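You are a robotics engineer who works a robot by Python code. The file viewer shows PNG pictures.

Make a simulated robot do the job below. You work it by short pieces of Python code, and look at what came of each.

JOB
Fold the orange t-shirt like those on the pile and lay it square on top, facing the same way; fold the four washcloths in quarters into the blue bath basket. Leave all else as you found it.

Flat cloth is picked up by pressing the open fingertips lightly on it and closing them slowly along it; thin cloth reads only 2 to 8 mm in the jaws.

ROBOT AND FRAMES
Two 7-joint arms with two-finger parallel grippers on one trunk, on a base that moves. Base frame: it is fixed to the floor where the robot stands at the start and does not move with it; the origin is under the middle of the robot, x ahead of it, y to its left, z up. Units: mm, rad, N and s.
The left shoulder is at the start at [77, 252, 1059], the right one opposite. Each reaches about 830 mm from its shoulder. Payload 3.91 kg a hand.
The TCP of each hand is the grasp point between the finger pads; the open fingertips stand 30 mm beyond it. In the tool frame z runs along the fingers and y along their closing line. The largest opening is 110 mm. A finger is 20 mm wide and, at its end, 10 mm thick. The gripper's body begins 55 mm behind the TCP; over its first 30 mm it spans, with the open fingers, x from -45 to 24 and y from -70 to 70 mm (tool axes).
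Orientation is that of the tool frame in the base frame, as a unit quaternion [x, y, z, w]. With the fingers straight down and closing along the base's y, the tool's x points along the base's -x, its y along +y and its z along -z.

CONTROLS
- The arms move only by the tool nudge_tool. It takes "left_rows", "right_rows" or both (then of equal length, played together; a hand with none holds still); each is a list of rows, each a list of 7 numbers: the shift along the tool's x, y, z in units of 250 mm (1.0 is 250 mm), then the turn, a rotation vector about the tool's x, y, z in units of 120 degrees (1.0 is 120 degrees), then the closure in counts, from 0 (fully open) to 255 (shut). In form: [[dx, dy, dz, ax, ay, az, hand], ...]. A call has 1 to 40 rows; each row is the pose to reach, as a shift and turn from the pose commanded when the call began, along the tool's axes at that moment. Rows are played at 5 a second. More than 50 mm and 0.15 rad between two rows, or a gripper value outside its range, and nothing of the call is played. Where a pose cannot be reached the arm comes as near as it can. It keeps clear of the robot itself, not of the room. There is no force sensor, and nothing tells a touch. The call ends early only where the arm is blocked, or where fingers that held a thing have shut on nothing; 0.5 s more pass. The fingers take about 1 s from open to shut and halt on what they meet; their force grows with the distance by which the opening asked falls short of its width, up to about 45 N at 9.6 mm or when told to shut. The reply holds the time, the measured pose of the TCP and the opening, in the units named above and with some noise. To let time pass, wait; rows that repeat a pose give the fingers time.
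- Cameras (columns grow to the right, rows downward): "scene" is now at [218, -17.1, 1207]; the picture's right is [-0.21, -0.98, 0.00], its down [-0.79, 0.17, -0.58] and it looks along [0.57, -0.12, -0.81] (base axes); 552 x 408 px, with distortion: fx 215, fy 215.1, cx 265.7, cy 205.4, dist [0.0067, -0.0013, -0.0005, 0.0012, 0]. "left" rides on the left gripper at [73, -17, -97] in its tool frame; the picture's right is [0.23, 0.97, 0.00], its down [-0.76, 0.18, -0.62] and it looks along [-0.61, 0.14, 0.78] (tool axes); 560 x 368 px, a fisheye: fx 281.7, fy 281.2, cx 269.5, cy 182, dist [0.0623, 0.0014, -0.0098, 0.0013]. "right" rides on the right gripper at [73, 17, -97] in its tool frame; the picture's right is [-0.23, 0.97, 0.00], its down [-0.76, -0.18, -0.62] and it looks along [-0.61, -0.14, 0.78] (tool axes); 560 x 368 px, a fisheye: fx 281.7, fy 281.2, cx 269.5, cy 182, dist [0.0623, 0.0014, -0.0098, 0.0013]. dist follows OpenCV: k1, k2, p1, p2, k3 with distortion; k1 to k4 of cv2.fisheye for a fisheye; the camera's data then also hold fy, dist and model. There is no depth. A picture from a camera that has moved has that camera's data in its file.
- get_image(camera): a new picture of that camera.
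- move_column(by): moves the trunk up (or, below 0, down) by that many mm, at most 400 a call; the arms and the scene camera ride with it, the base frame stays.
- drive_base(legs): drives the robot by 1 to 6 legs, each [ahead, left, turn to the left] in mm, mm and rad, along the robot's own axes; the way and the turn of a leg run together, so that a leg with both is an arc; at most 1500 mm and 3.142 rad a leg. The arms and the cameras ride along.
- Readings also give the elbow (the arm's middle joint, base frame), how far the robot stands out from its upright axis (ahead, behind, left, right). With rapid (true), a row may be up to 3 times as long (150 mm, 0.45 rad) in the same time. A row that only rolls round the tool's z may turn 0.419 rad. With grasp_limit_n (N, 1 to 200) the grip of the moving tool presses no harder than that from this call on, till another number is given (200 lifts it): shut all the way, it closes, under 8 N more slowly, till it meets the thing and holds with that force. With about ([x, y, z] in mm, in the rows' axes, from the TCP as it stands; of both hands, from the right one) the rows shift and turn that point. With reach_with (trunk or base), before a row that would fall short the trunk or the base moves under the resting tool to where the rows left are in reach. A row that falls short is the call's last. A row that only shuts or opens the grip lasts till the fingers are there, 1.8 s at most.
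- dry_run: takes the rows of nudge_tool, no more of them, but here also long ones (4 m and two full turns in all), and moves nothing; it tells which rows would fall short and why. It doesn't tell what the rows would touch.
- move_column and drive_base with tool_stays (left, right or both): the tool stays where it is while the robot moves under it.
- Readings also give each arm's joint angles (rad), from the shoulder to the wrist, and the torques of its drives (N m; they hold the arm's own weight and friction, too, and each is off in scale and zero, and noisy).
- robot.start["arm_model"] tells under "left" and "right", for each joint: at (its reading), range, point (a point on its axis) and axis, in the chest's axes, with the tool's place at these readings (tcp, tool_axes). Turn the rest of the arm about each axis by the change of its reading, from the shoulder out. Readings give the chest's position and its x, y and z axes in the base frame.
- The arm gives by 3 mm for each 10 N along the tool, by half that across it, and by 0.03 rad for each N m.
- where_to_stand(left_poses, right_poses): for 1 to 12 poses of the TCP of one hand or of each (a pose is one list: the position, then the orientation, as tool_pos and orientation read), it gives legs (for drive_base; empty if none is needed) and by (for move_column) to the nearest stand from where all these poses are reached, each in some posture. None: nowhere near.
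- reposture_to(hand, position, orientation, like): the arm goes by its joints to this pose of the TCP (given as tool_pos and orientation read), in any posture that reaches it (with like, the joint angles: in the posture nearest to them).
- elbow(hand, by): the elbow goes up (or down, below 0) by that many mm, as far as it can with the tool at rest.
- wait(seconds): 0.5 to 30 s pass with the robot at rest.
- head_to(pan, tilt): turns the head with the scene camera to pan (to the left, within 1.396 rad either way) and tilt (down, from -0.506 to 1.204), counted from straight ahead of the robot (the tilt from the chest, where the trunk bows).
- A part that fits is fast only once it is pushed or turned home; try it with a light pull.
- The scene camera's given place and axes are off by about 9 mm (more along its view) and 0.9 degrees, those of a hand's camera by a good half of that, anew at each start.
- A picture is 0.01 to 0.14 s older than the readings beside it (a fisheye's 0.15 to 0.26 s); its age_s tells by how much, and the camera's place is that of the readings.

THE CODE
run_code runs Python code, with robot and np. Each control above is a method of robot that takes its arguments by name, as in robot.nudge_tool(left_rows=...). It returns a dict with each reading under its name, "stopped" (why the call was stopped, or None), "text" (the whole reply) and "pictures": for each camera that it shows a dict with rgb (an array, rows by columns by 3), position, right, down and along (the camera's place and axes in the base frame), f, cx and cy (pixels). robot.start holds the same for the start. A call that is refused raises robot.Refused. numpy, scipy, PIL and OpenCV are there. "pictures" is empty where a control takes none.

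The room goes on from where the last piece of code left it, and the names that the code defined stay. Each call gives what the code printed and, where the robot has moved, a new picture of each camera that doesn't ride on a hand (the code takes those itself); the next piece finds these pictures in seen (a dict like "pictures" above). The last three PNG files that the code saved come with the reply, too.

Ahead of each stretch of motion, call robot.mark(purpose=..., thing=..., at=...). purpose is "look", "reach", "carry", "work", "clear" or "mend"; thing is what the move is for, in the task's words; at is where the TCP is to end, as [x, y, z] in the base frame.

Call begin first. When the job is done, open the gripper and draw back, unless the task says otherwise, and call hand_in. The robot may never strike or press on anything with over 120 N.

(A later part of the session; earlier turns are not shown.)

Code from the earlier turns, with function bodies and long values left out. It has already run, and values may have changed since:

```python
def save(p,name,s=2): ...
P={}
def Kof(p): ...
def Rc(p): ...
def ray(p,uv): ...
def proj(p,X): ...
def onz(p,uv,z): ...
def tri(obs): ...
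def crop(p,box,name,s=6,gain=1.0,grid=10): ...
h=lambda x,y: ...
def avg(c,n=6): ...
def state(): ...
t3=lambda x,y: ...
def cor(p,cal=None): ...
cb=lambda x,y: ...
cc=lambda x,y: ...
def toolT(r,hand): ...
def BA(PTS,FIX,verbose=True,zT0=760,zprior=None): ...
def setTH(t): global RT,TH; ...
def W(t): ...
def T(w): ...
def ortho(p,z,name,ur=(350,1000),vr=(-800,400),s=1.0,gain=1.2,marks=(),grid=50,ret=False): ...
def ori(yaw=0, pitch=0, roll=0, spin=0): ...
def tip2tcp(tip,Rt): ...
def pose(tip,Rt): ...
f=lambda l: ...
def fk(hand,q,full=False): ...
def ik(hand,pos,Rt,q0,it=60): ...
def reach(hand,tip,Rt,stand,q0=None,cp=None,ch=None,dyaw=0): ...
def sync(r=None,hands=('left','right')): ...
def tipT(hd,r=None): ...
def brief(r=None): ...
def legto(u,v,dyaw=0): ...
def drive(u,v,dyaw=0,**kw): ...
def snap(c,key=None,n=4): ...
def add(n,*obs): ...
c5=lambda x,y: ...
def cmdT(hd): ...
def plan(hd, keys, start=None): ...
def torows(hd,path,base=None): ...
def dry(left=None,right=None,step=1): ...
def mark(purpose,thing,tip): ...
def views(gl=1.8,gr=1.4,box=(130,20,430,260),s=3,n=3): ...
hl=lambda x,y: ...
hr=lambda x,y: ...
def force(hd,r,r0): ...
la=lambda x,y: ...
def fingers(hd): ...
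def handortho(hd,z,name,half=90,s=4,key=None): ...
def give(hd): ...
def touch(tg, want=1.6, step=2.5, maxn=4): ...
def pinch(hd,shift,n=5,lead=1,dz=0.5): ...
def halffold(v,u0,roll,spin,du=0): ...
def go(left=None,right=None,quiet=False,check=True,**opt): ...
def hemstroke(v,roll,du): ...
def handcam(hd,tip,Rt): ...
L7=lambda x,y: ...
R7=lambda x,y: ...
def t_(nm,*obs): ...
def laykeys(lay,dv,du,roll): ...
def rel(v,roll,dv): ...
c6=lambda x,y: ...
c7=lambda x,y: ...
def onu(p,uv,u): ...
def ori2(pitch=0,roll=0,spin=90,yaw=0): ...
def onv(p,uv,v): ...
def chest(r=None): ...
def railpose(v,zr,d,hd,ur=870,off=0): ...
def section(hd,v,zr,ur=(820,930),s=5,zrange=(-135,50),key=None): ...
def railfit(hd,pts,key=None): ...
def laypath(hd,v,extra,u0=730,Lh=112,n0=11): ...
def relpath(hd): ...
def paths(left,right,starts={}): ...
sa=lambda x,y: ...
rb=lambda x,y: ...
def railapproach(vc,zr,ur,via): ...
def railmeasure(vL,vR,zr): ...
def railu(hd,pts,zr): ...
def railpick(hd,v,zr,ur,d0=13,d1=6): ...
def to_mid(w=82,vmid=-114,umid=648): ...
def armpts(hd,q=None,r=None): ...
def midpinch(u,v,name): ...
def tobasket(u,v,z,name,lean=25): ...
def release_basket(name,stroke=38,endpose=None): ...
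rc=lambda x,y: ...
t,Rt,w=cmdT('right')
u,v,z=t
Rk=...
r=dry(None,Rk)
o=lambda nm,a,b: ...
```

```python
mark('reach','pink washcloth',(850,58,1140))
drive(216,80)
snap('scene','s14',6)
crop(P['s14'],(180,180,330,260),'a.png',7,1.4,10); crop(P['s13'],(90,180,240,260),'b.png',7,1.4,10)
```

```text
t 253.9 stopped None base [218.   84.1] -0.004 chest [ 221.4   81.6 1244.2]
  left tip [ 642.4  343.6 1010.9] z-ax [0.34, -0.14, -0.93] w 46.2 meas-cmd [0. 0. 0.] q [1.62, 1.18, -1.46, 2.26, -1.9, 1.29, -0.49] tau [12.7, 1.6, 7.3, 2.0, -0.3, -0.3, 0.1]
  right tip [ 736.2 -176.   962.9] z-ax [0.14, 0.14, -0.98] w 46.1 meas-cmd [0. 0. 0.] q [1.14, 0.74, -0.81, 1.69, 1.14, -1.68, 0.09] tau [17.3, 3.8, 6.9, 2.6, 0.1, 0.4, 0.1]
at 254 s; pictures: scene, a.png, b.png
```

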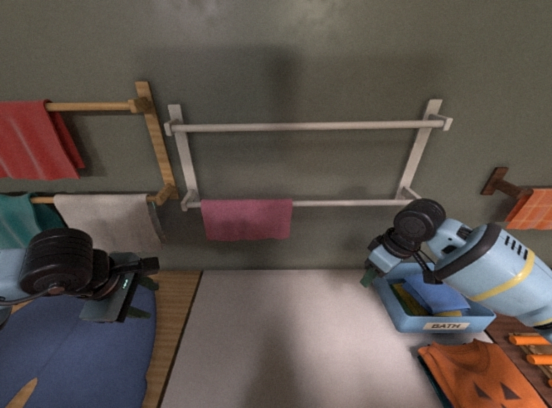

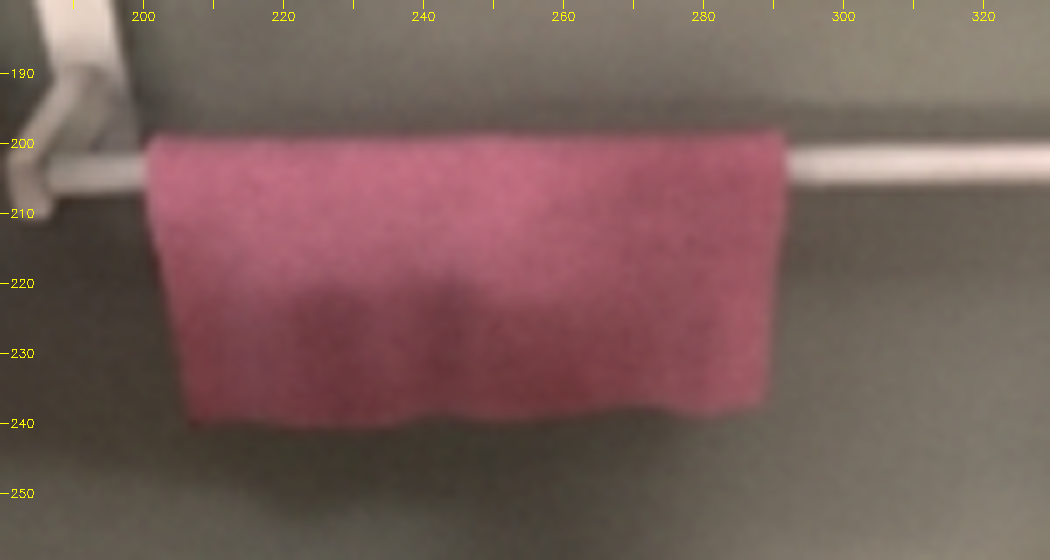

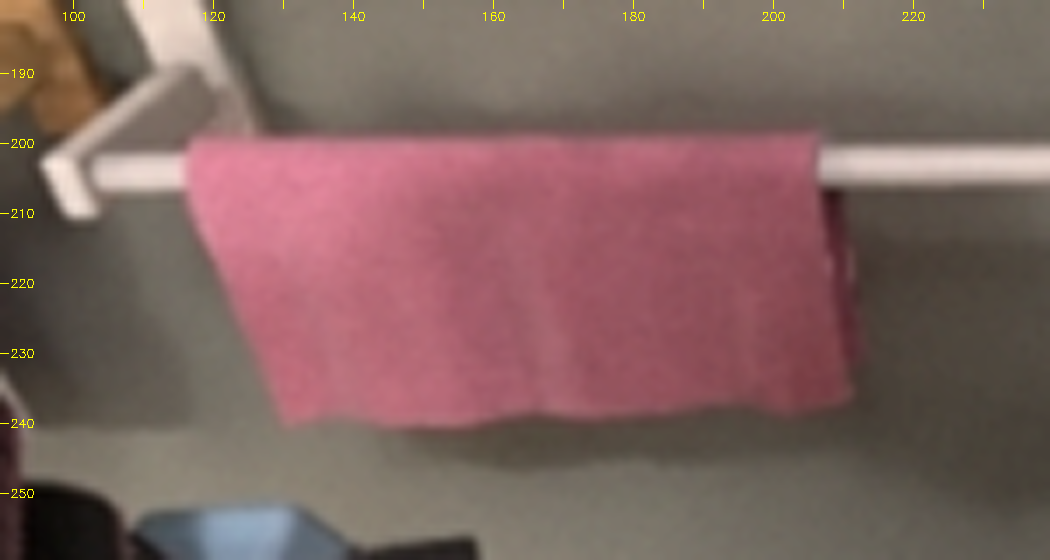

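```python
o=lambda nm,a,b:t_(nm,('s14',a),('s13',b))
o('TL',(200.3,204),(116.3,204)); o('TR',(292,202.7),(206.5,202.8)); o('BL',(206.3,240),(130.3,240.3)); o('BR',(288.5,237),(211,236.7))
zr=1122; vL=242; vR=58
via={'left':[(8,(750,vL+10,zr+10),ori2(27,-8),46)],'right':[(9,(760,vR-25,zr+10),ori2(24,8,spin=80),46)]}
via['left']=[(9,(750,vL+10,zr+10),ori2(27,-8),46)]
Lk,Rk=railapproach(150,zr,865,via)
for k in Lk+Rk: print(k[0],np.round(k[1],0),k[3])
r=dry(Lk,Rk)
```

```text
TL [ 858.9  273.3 1125.2] 0.1
TR [ 857.9   22.  1127.4] 0.0
BL [854.4 276.2 998.3] 0.3
BR [ 855.3   26.8 1008.6] 0.1
9 [ 750  252 1132] 46
4 [ 827.  242. 1172.] None
3 [ 847.  242. 1153.] 48
9 [ 760   33 1132] 46
4 [ 827.   58. 1172.] None
3 [ 847.   58. 1153.] 48
left 17 rows, max step [27.011, 0.017]
right 17 rows, max step [39.064, 0.128]
every row is in reach
at 254 s; pictures: scene
```

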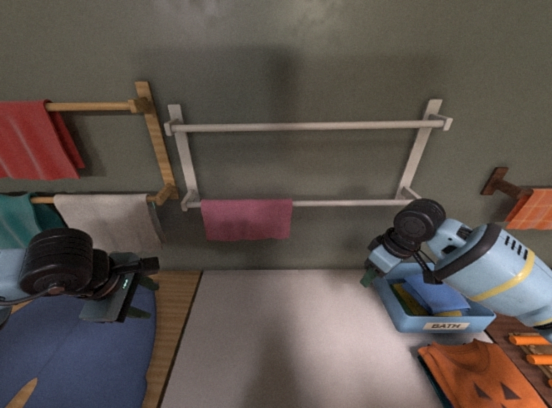

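```python
vL=240; vR=56
via={'left':[(9,(750,vL+10,zr+10),ori2(27,-8),46)],'right':[(9,(760,vR-25,zr+10),ori2(24,8,spin=80),46)]}
Lk,Rk=railapproach(148,zr,865,via)
go(Lk,Rk); sync(); railmeasure(274,22,zr)
```

```text
t 258.4 stopped None base [218.   84.5] -0.004 chest [ 221.4   83.2 1244.4]
  left tip [ 847.3  241.7 1152.7] z-ax [0.49, -0.14, -0.86] w 46.2 meas-cmd [ 0.3  1.8 -0.5] q [1.85, 0.58, -1.36, 1.49, -1.85, 1.38, -0.69] tau [21.0, 0.5, 8.4, 1.7, -0.3, -0.5, 0.0]
  right tip [ 848.2   56.6 1153.1] z-ax [0.49, 0.14, -0.86] w 46.1 meas-cmd [ 1.2  0.6 -0.1] q [1.7, 0.19, -1.1, 1.31, 0.99, -1.58, -0.63] tau [21.5, 0.1, 7.0, 1.6, -0.3, 0.5, 0.0]
at 258 s; pictures: scene, hands.png, scene2.png, a.png
```

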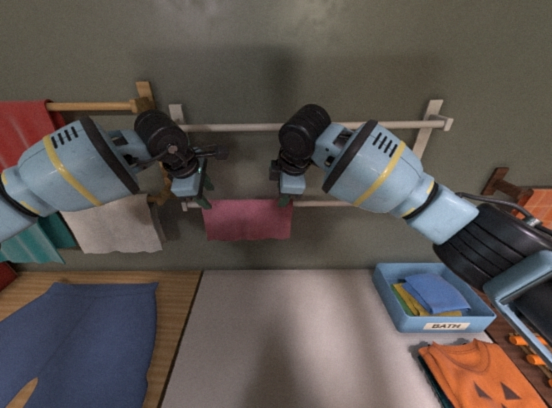

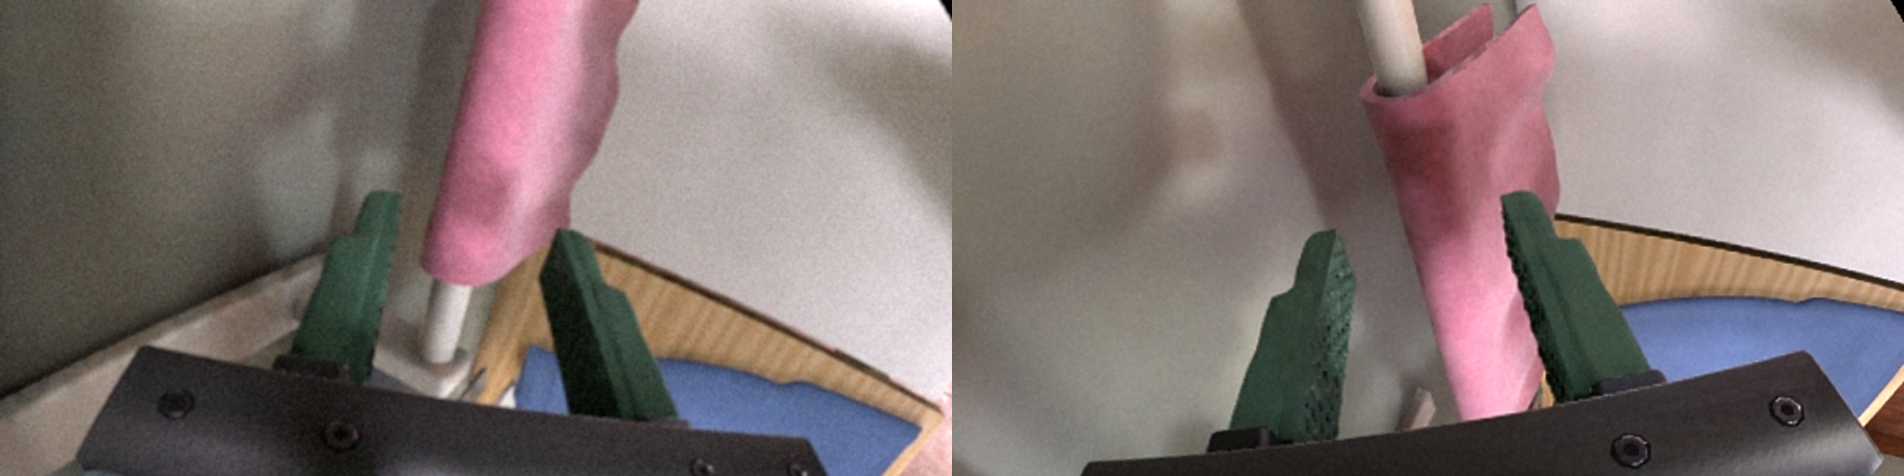

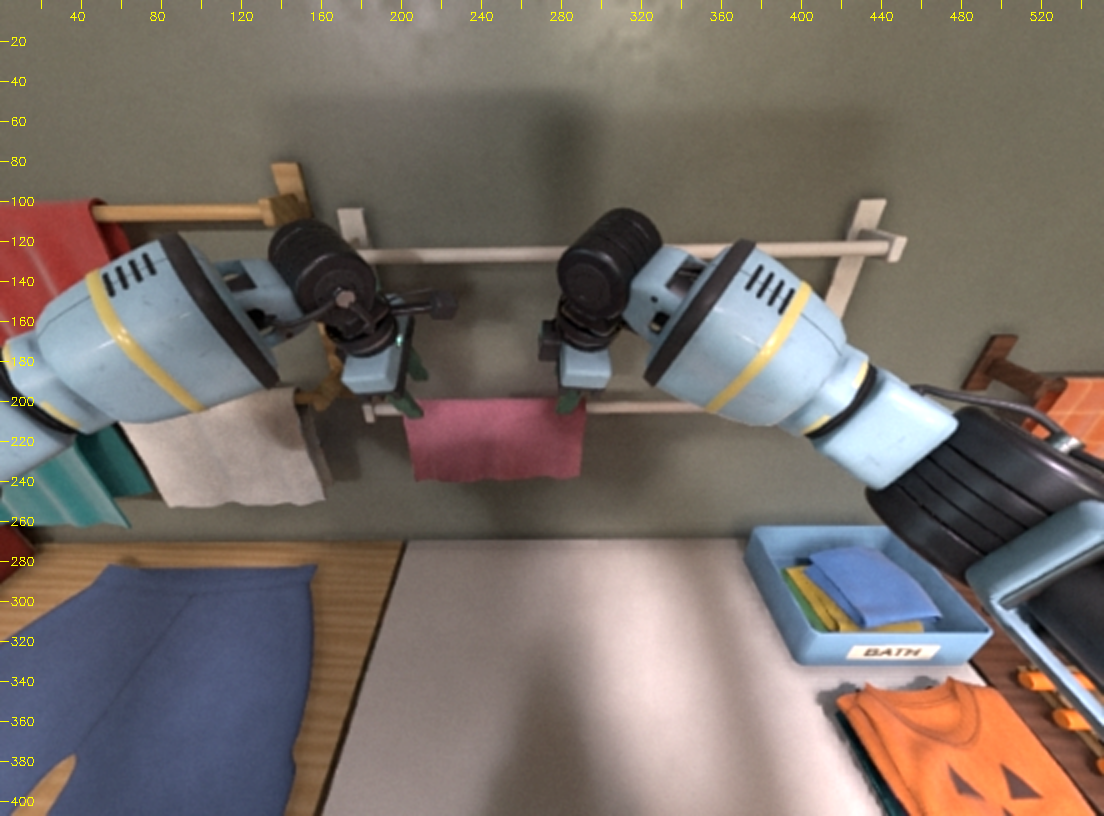

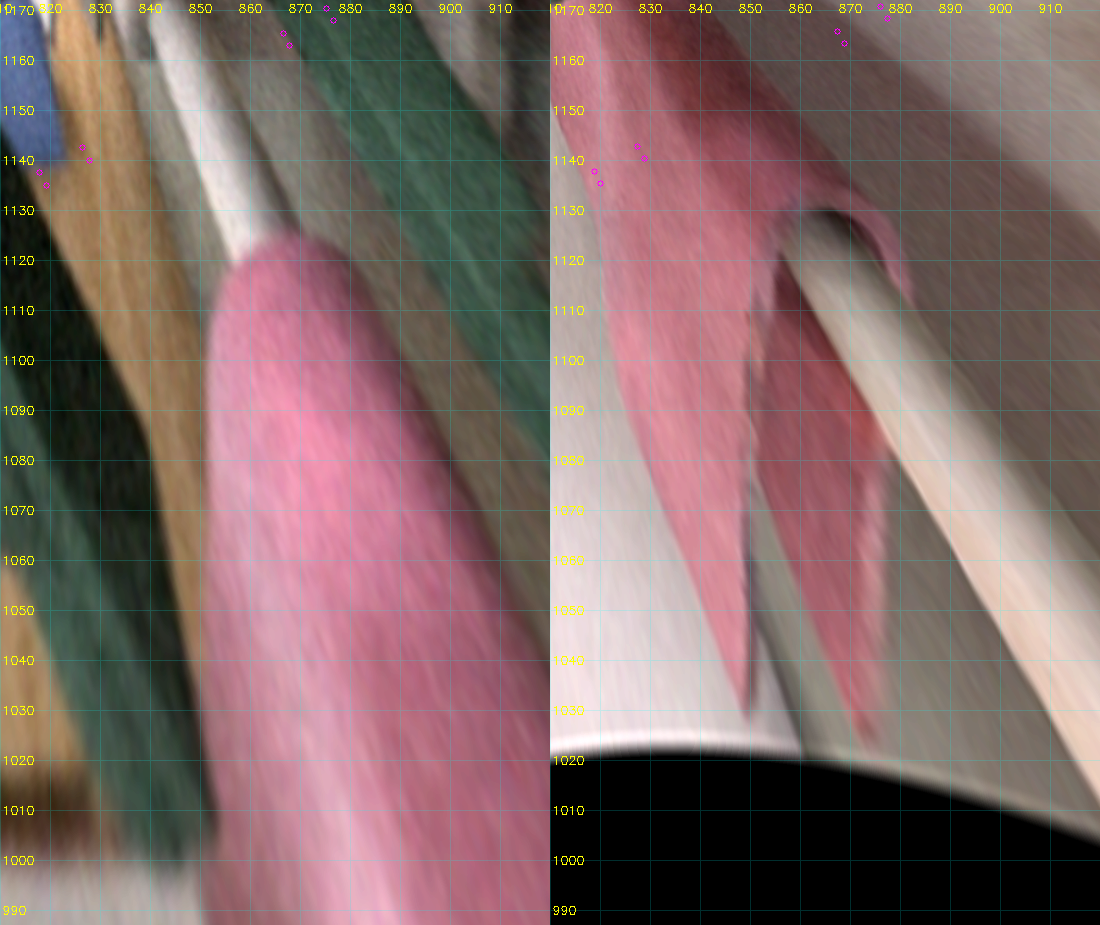

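```python
uL=railu('left',[(431,290),(421,350),(470,292),(455,352)],zr)
uR=railu('right',[(1357,5),(1376,78),(1413,5),(1425,72)],zr)
crop(P['l'],(225,140,305,220),'a.png',10,1.6,10); crop(P['r'],(220,0,300,80),'b.png',10,1.4,10)
```

```text
left [24.5 24.  19.3 19.1] 862.9 dia 14.8
right [36.5 36.7 30.5 30.9] 864.0 dia 15.1
at 258 s; pictures: a.png, b.png
```

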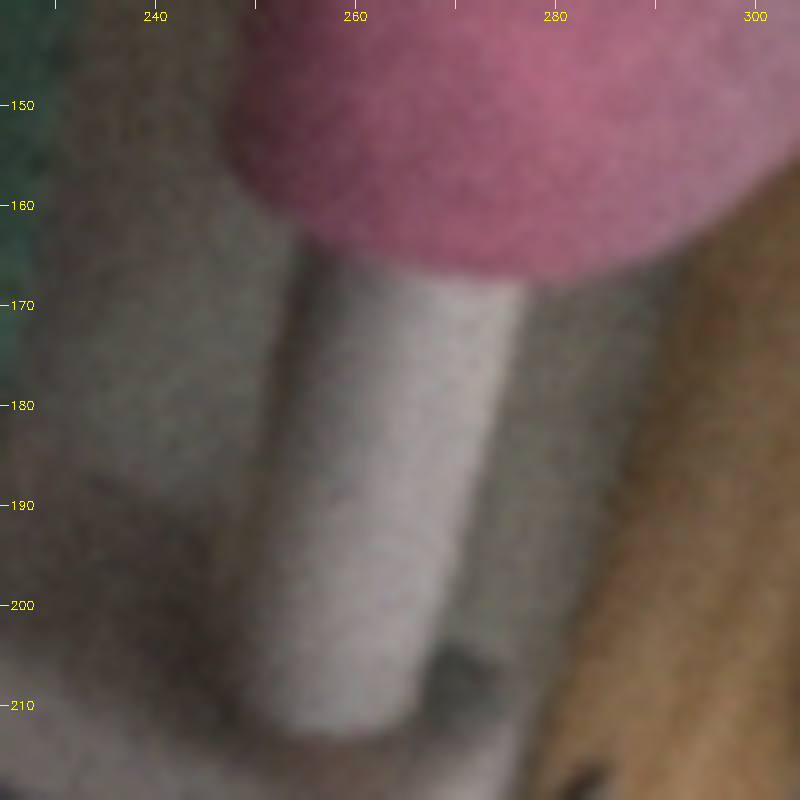

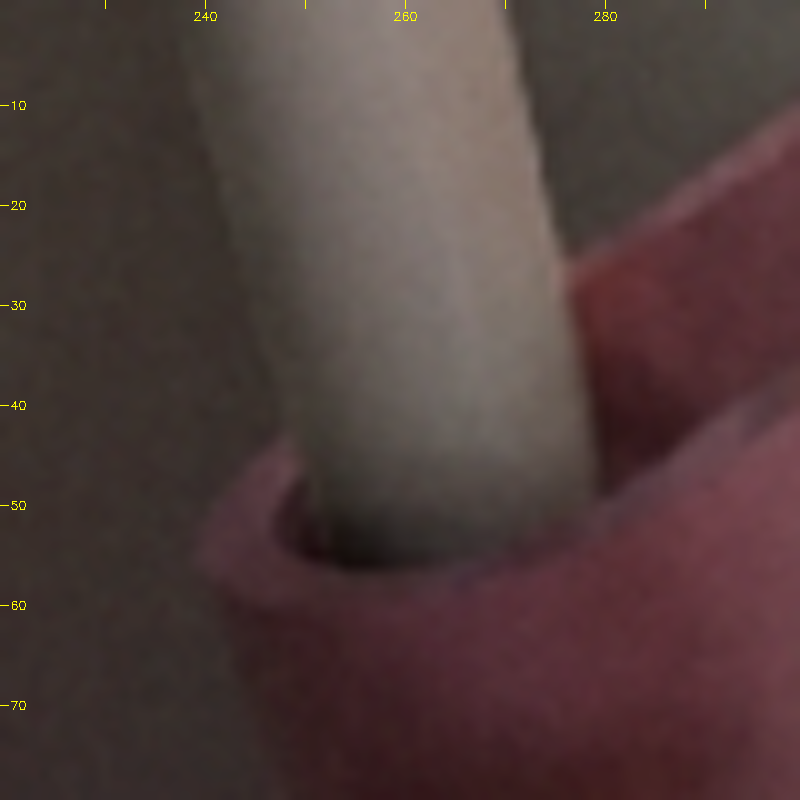

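```python
mark('reach','pink washcloth',(866,56,1117))
La,Lb=railpick('left',vL,zr,uL); Ra,Rb=railpick('right',vR,zr,uR)
r=dry(La+Lb,Ra+Rb)
if 'every row' in r['text']:
    go(La,Ra,grasp_limit_n=20); views(box=(150,0,400,220),s=3.4,n=2)
```

```text
left 24 rows, max step [14.808, 0.003]
right 24 rows, max step [15.037, 0.002]
every row is in reach
t 262.4 stopped None base [218.   84.5] -0.004 chest [ 221.1   83.1 1244.5]
  left tip [ 866.1  239.9 1117.2] z-ax [0.5, -0.14, -0.86] w 20.9 meas-cmd [ 0.1 -0.1  0.4] q [1.8, 0.55, -1.39, 1.42, -1.9, 1.31, -0.72] tau [19.1, 0.5, 7.2, 2.1, 0.0, -0.2, 0.1]
  right tip [ 865.4   55.5 1116.7] z-ax [0.49, 0.14, -0.86] w 20.4 meas-cmd [-1.4 -0.5 -0. ] q [1.65, 0.18, -1.12, 1.24, 0.96, -1.5, -0.68] tau [24.3, -0.3, 7.4, 1.5, -0.8, 1.1, 0.1]
at 262 s; pictures: scene, hands.png, scene2.png
```

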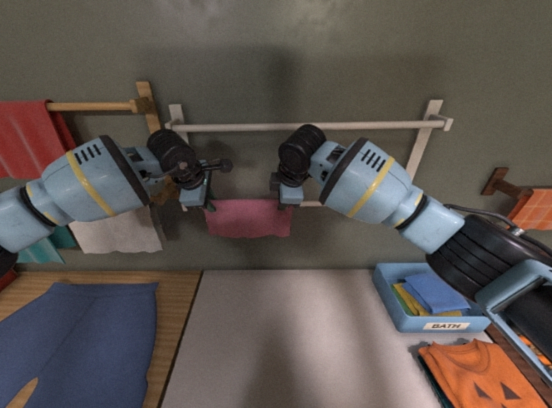

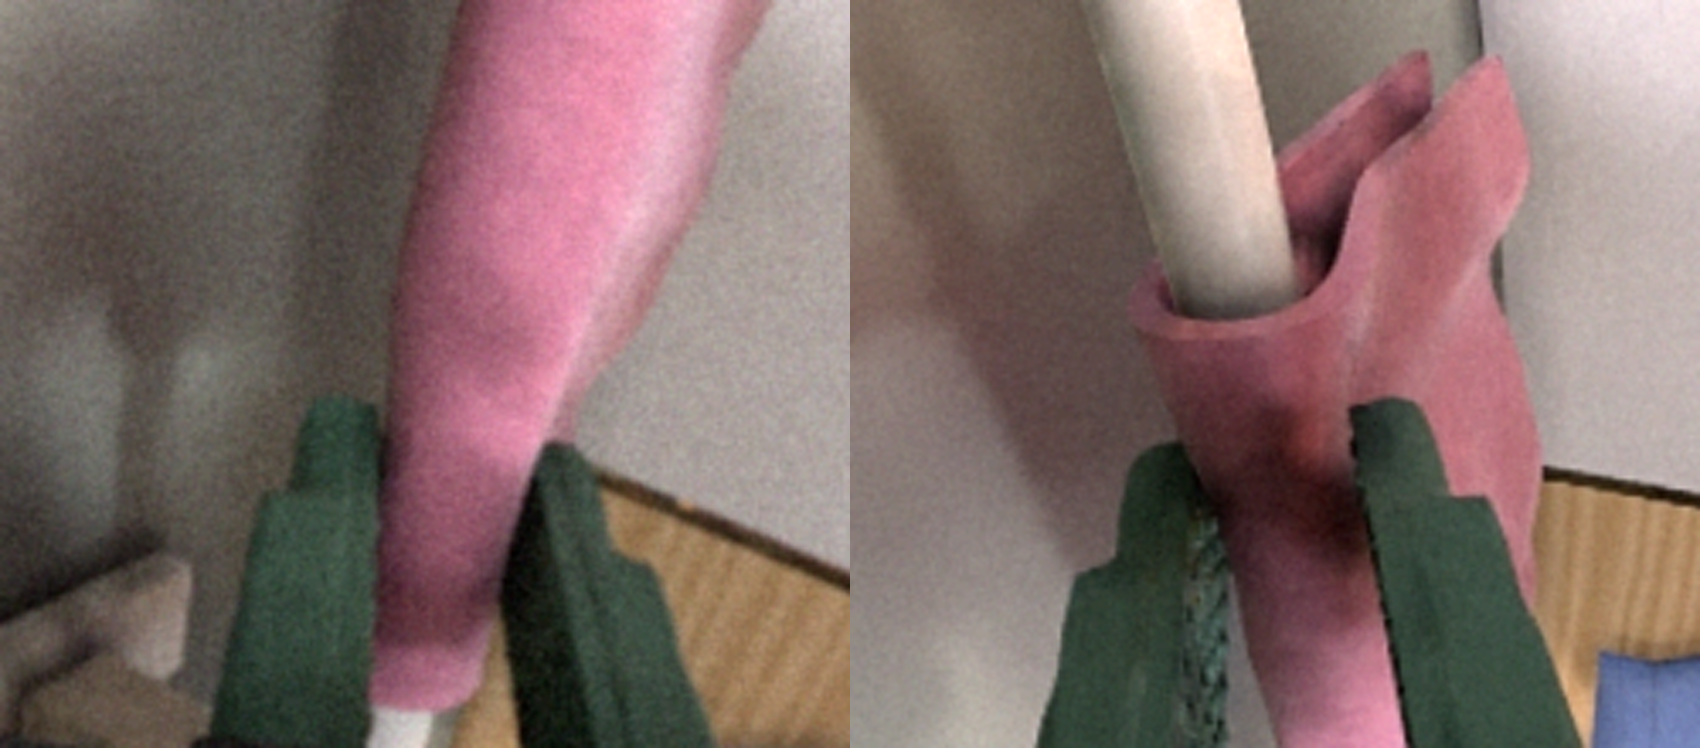

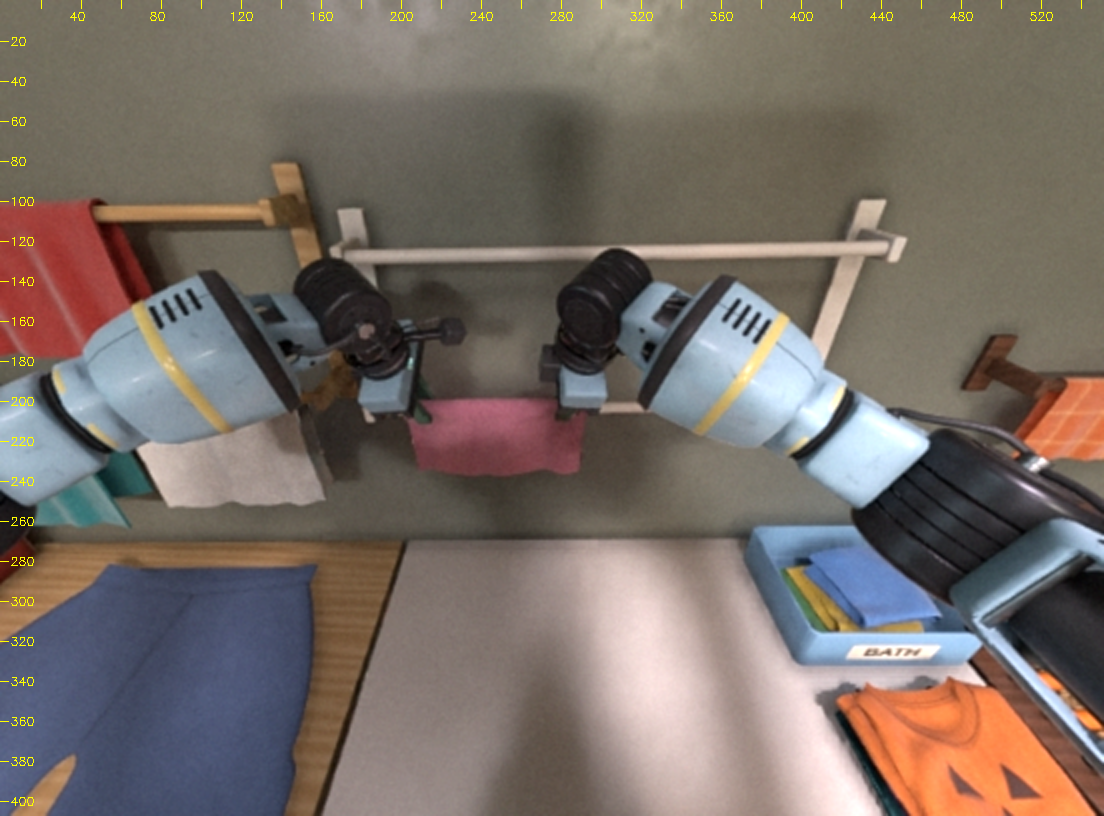

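```python
mark('carry','pink washcloth to the table',(616,-206,775))
go(Lb,Rb); views(box=(150,0,400,220),s=3.4,n=2)
```

```text
t 265.1 stopped None base [218.   84.5] -0.004 chest [ 221.8   83.2 1244. ]
  left tip [ 846.9  240.2 1149.3] z-ax [0.49, -0.14, -0.86] w 9.7 meas-cmd [-0.   0.2 -0.3] q [1.85, 0.58, -1.36, 1.5, -1.86, 1.38, -0.69] tau [21.2, 0.4, 8.4, 1.5, -0.3, -0.4, 0.0]
  right tip [ 847.5   56.2 1149.7] z-ax [0.49, 0.13, -0.86] w 5.0 meas-cmd [-0.5  0.4  0.1] q [1.71, 0.2, -1.12, 1.31, 1.0, -1.57, -0.63] tau [22.8, -0.7, 7.0, 1.0, -0.3, 0.5, 0.0]
at 266 s; pictures: scene, hands.png, scene2.png
```

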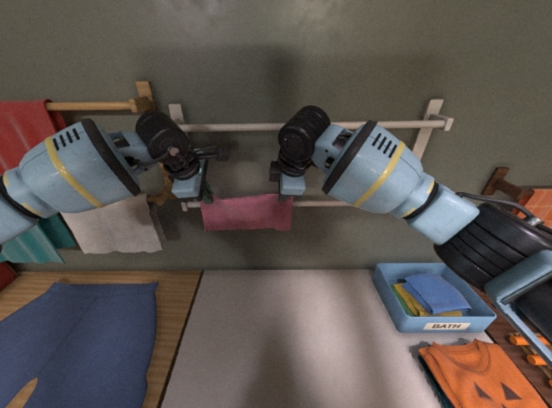

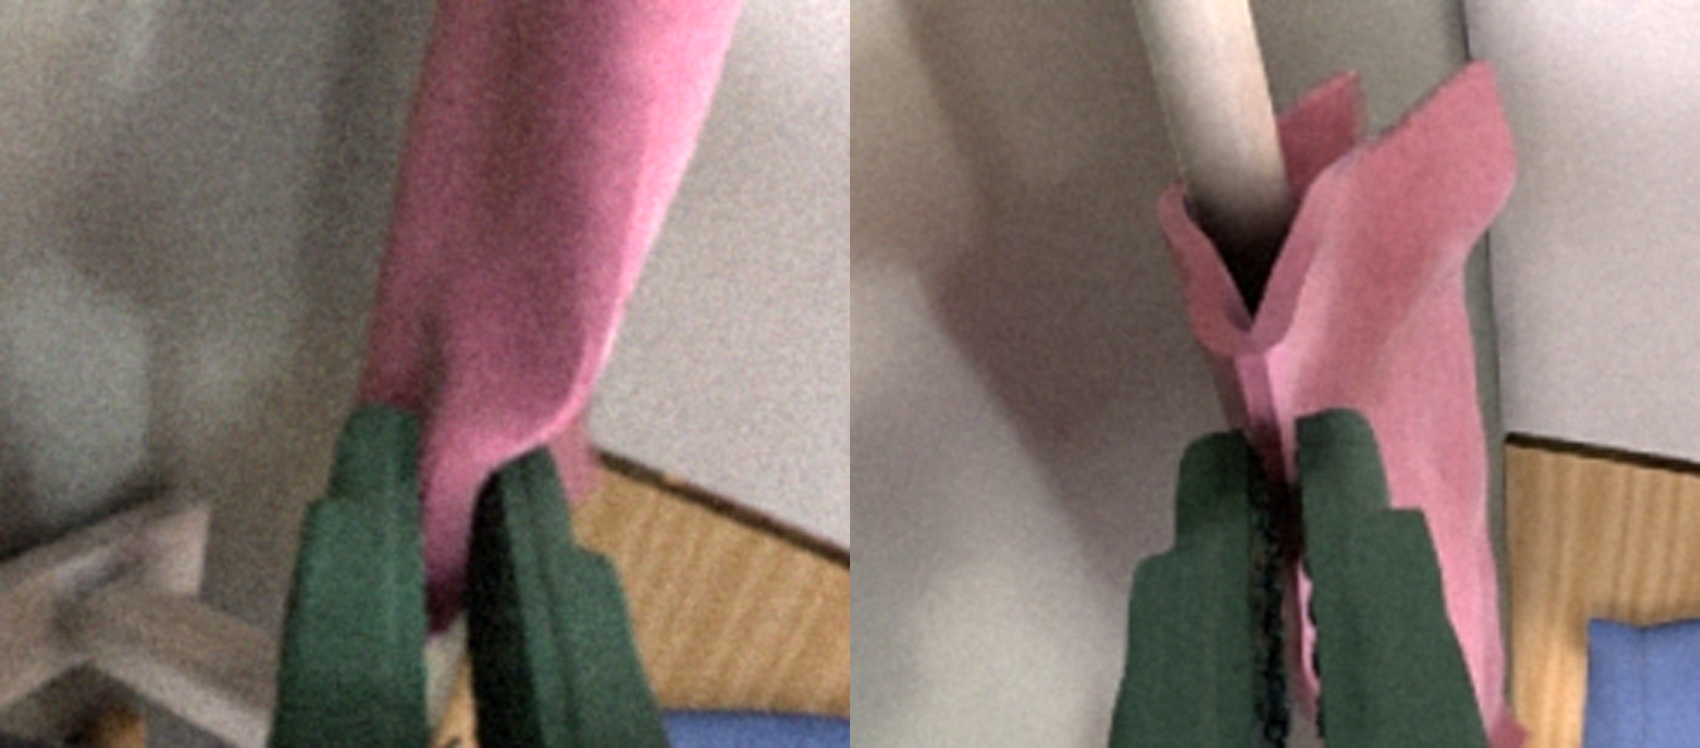

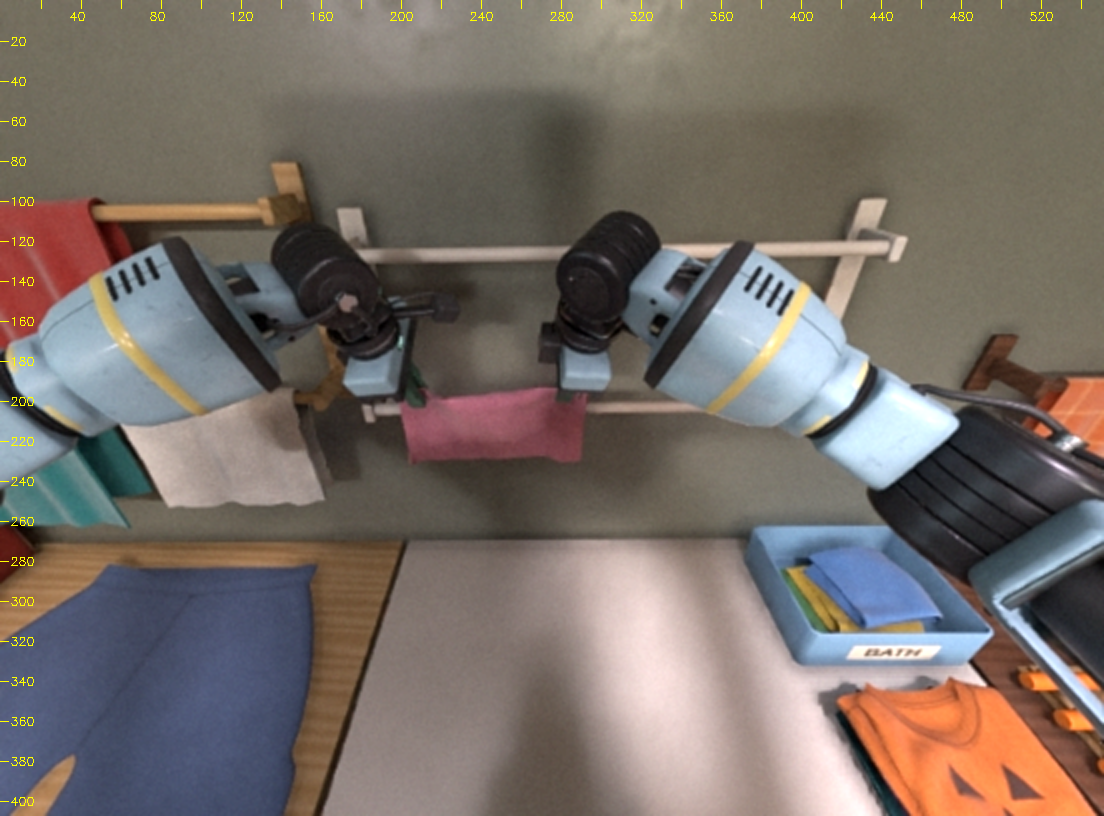

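```python
Lk=[(3,(800,vL,1178),None,None),(4,(745,vL,1150),None,None)]
Rk=[(3,(800,vR,1178),None,None),(4,(745,vR,1150),None,None)]
go(Lk,Rk); views(box=(0,0,560,368),s=1.6,n=2)
```

```text
t 268.4 stopped None base [218.   84.5] -0.004 chest [ 221.6   83.2 1244.3]
  left tip [ 745.3  240.5 1149.7] z-ax [0.49, -0.14, -0.86] w 9.7 meas-cmd [ 0.3  0.5 -0.3] q [1.86, 0.75, -1.35, 1.94, -1.86, 1.47, -0.42] tau [17.9, -0.4, 8.4, 0.5, -0.4, -0.4, -0.0]
  right tip [ 744.5   55.4 1150.1] z-ax [0.49, 0.13, -0.86] w 5.0 meas-cmd [-0.5 -0.3  0.2] q [1.64, 0.3, -1.09, 1.77, 1.02, -1.76, -0.35] tau [19.6, -0.5, 7.2, 0.5, -0.3, 0.3, 0.1]
at 269 s; pictures: scene, hands.png, scene2.png
```

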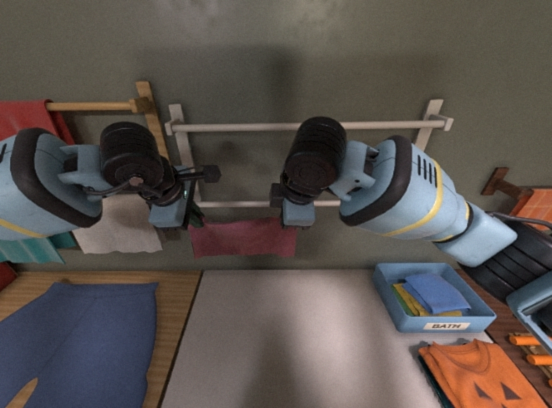

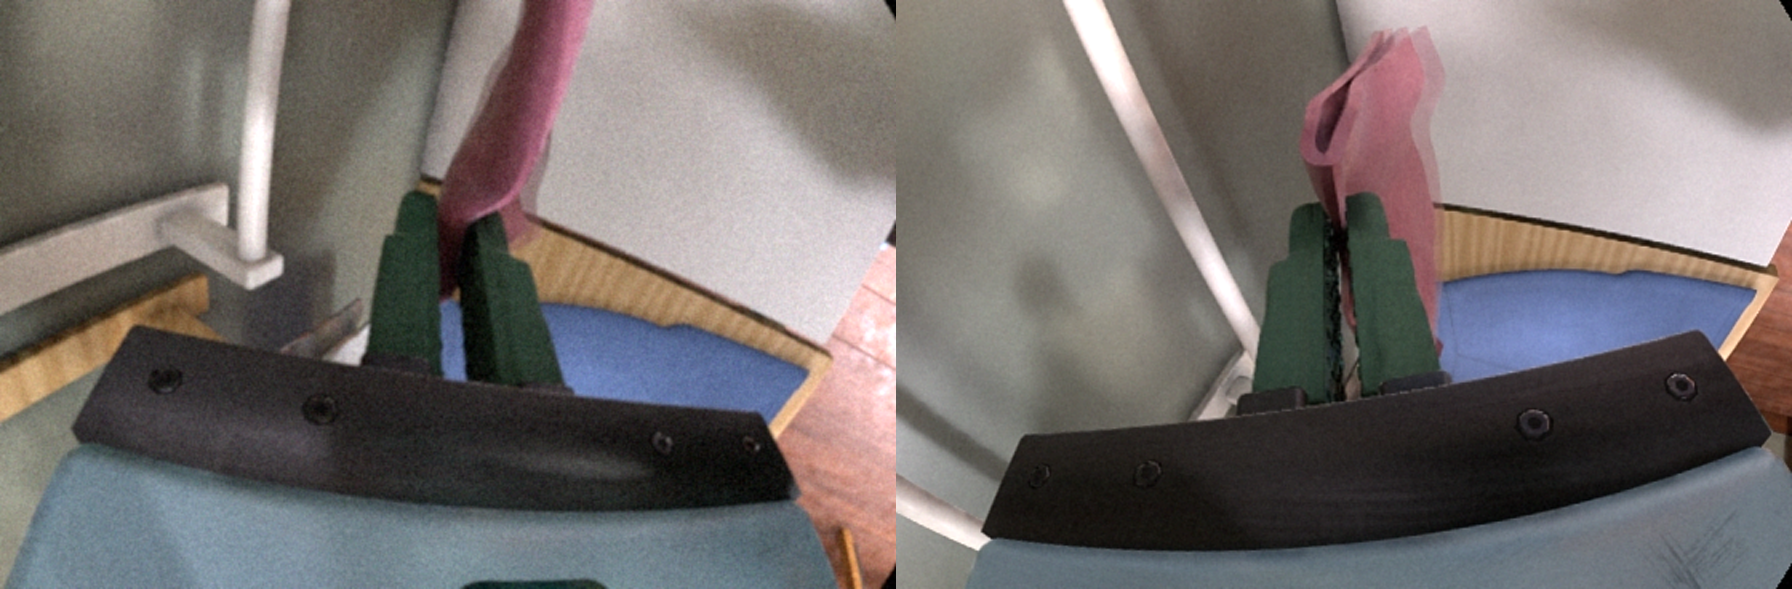

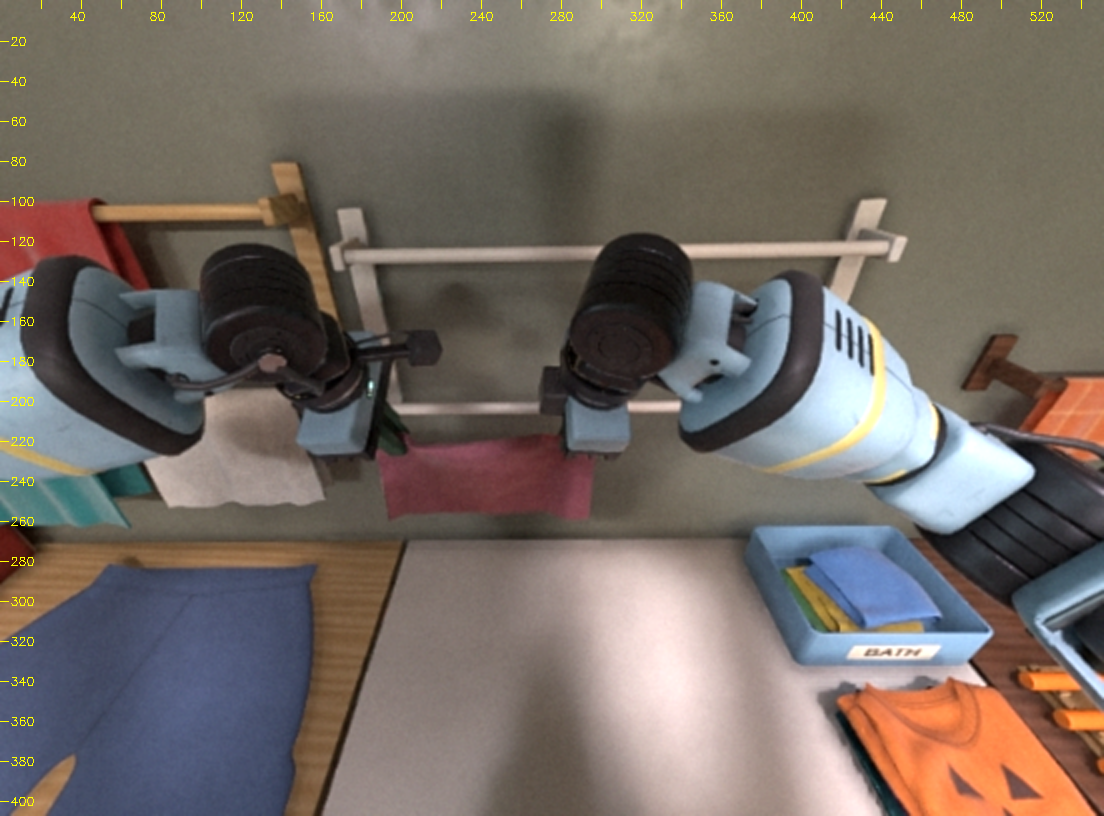

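```python
snap('scene','s15',4)
drive(218,-156)
views(box=(150,0,400,220),s=3.4,n=4)
crop(P['s'],(170,200,320,280),'a.png',7,1.8,10)
```

```text
t 274.0 stopped None base [ 214.6 -153.7] -0.005 chest [ 221.3 -153.3 1244.1]
  left tip [ 745.4    4.  1149.7] z-ax [0.5, -0.14, -0.86] w 9.7 meas-cmd [0. 0. 0.] q [1.86, 0.75, -1.35, 1.94, -1.86, 1.47, -0.43] tau [17.1, 0.0, 8.4, 1.0, -0.3, -0.6, 0.0]
  right tip [ 743.8 -180.6 1150.2] z-ax [0.49, 0.13, -0.86] w 5.0 meas-cmd [0. 0. 0.] q [1.64, 0.3, -1.09, 1.77, 1.02, -1.76, -0.35] tau [20.1, -0.3, 7.1, 0.2, -0.5, 0.2, 0.1]
at 274 s; pictures: scene, hands.png, scene2.png, a.png
```

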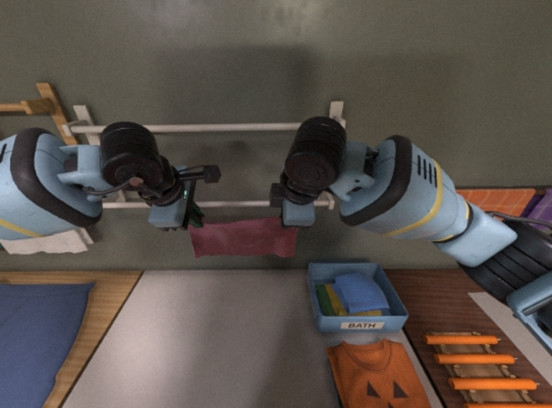

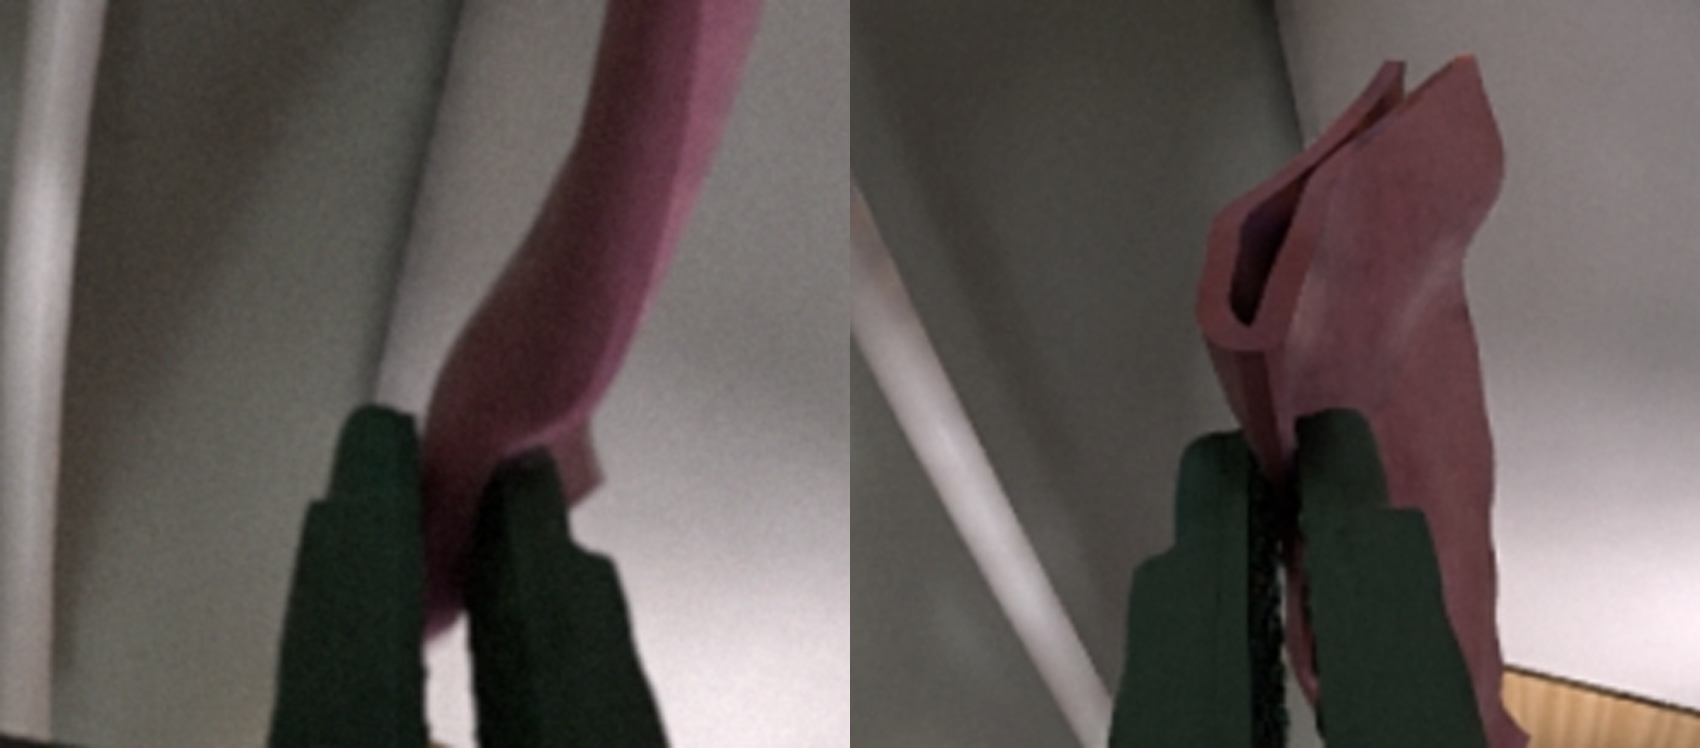

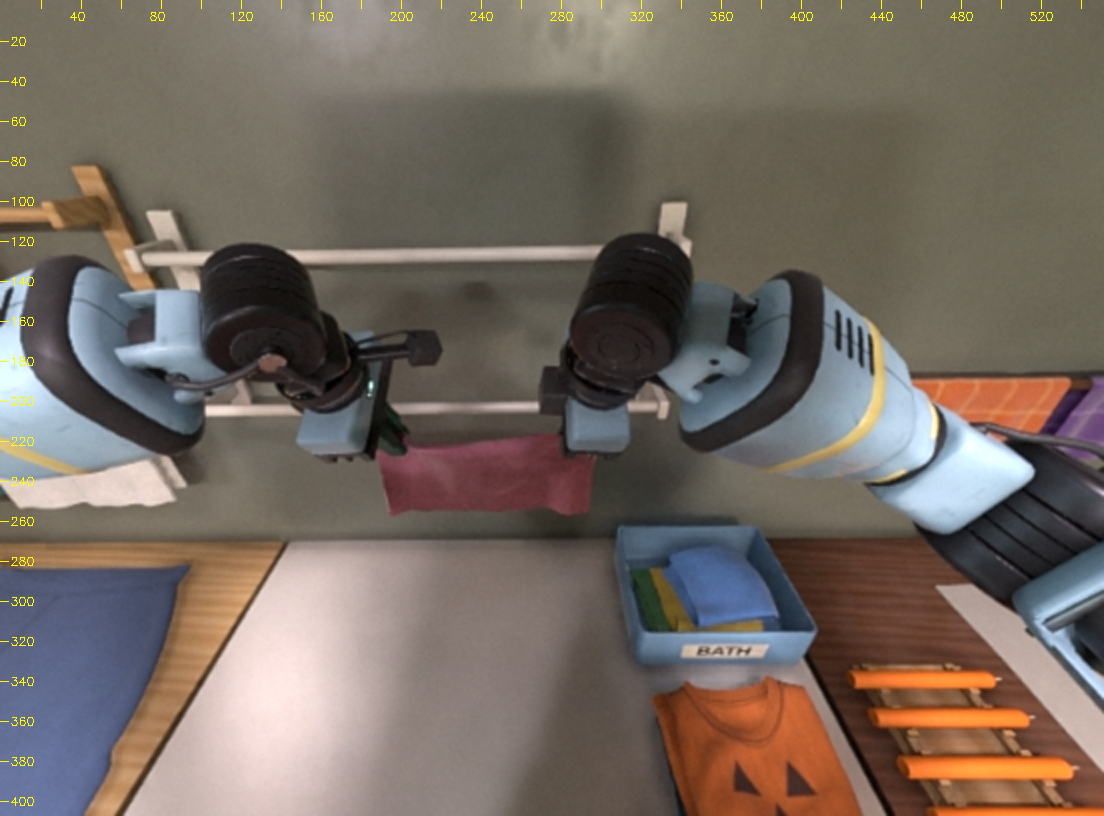

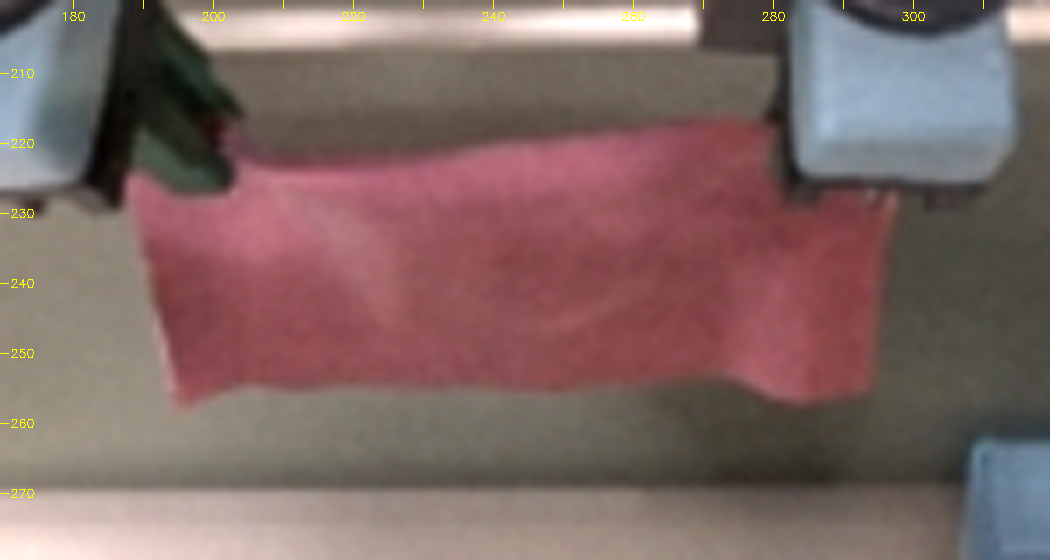

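```python
Lk=laypath('left',-22,0,Lh=108,n0=5); Rk=laypath('right',-206,0,Lh=108,n0=5)
r=dry(Lk,Rk)
if 'every row' in r['text']:
    go(Lk,Rk); views(box=(0,0,560,280),s=1.6,n=2)
    ortho(P['s'],770,'b.png',ur=(520,820),vr=(-310,60),s=2.8,gain=1.6)
```

```text
left 16 rows, max step [41.423, 0.026]
right 16 rows, max step [41.54, 0.025]
every row is in reach
t 278.6 stopped None base [ 214.6 -154.1] -0.005 chest [ 221.4 -155.1 1243.9]
  left tip [615.4 -22.7 775.5] z-ax [0.46, -0.14, -0.88] w 9.7 meas-cmd [-0.5 -0.8  0.6] q [1.13, 0.71, -1.72, 2.01, -2.8, 1.13, 0.02] tau [13.3, 2.1, 6.2, 5.4, -0.4, -0.2, 0.0]
  right tip [ 616.  -206.7  775. ] z-ax [0.46, 0.14, -0.87] w 5.0 meas-cmd [-0.  -0.7 -0. ] q [0.93, 0.48, -1.48, 1.9, 0.28, -1.31, -0.12] tau [13.1, -0.5, 5.3, 4.2, -0.4, 0.2, 0.1]
at 279 s; pictures: scene, hands.png, scene2.png, b.png
```

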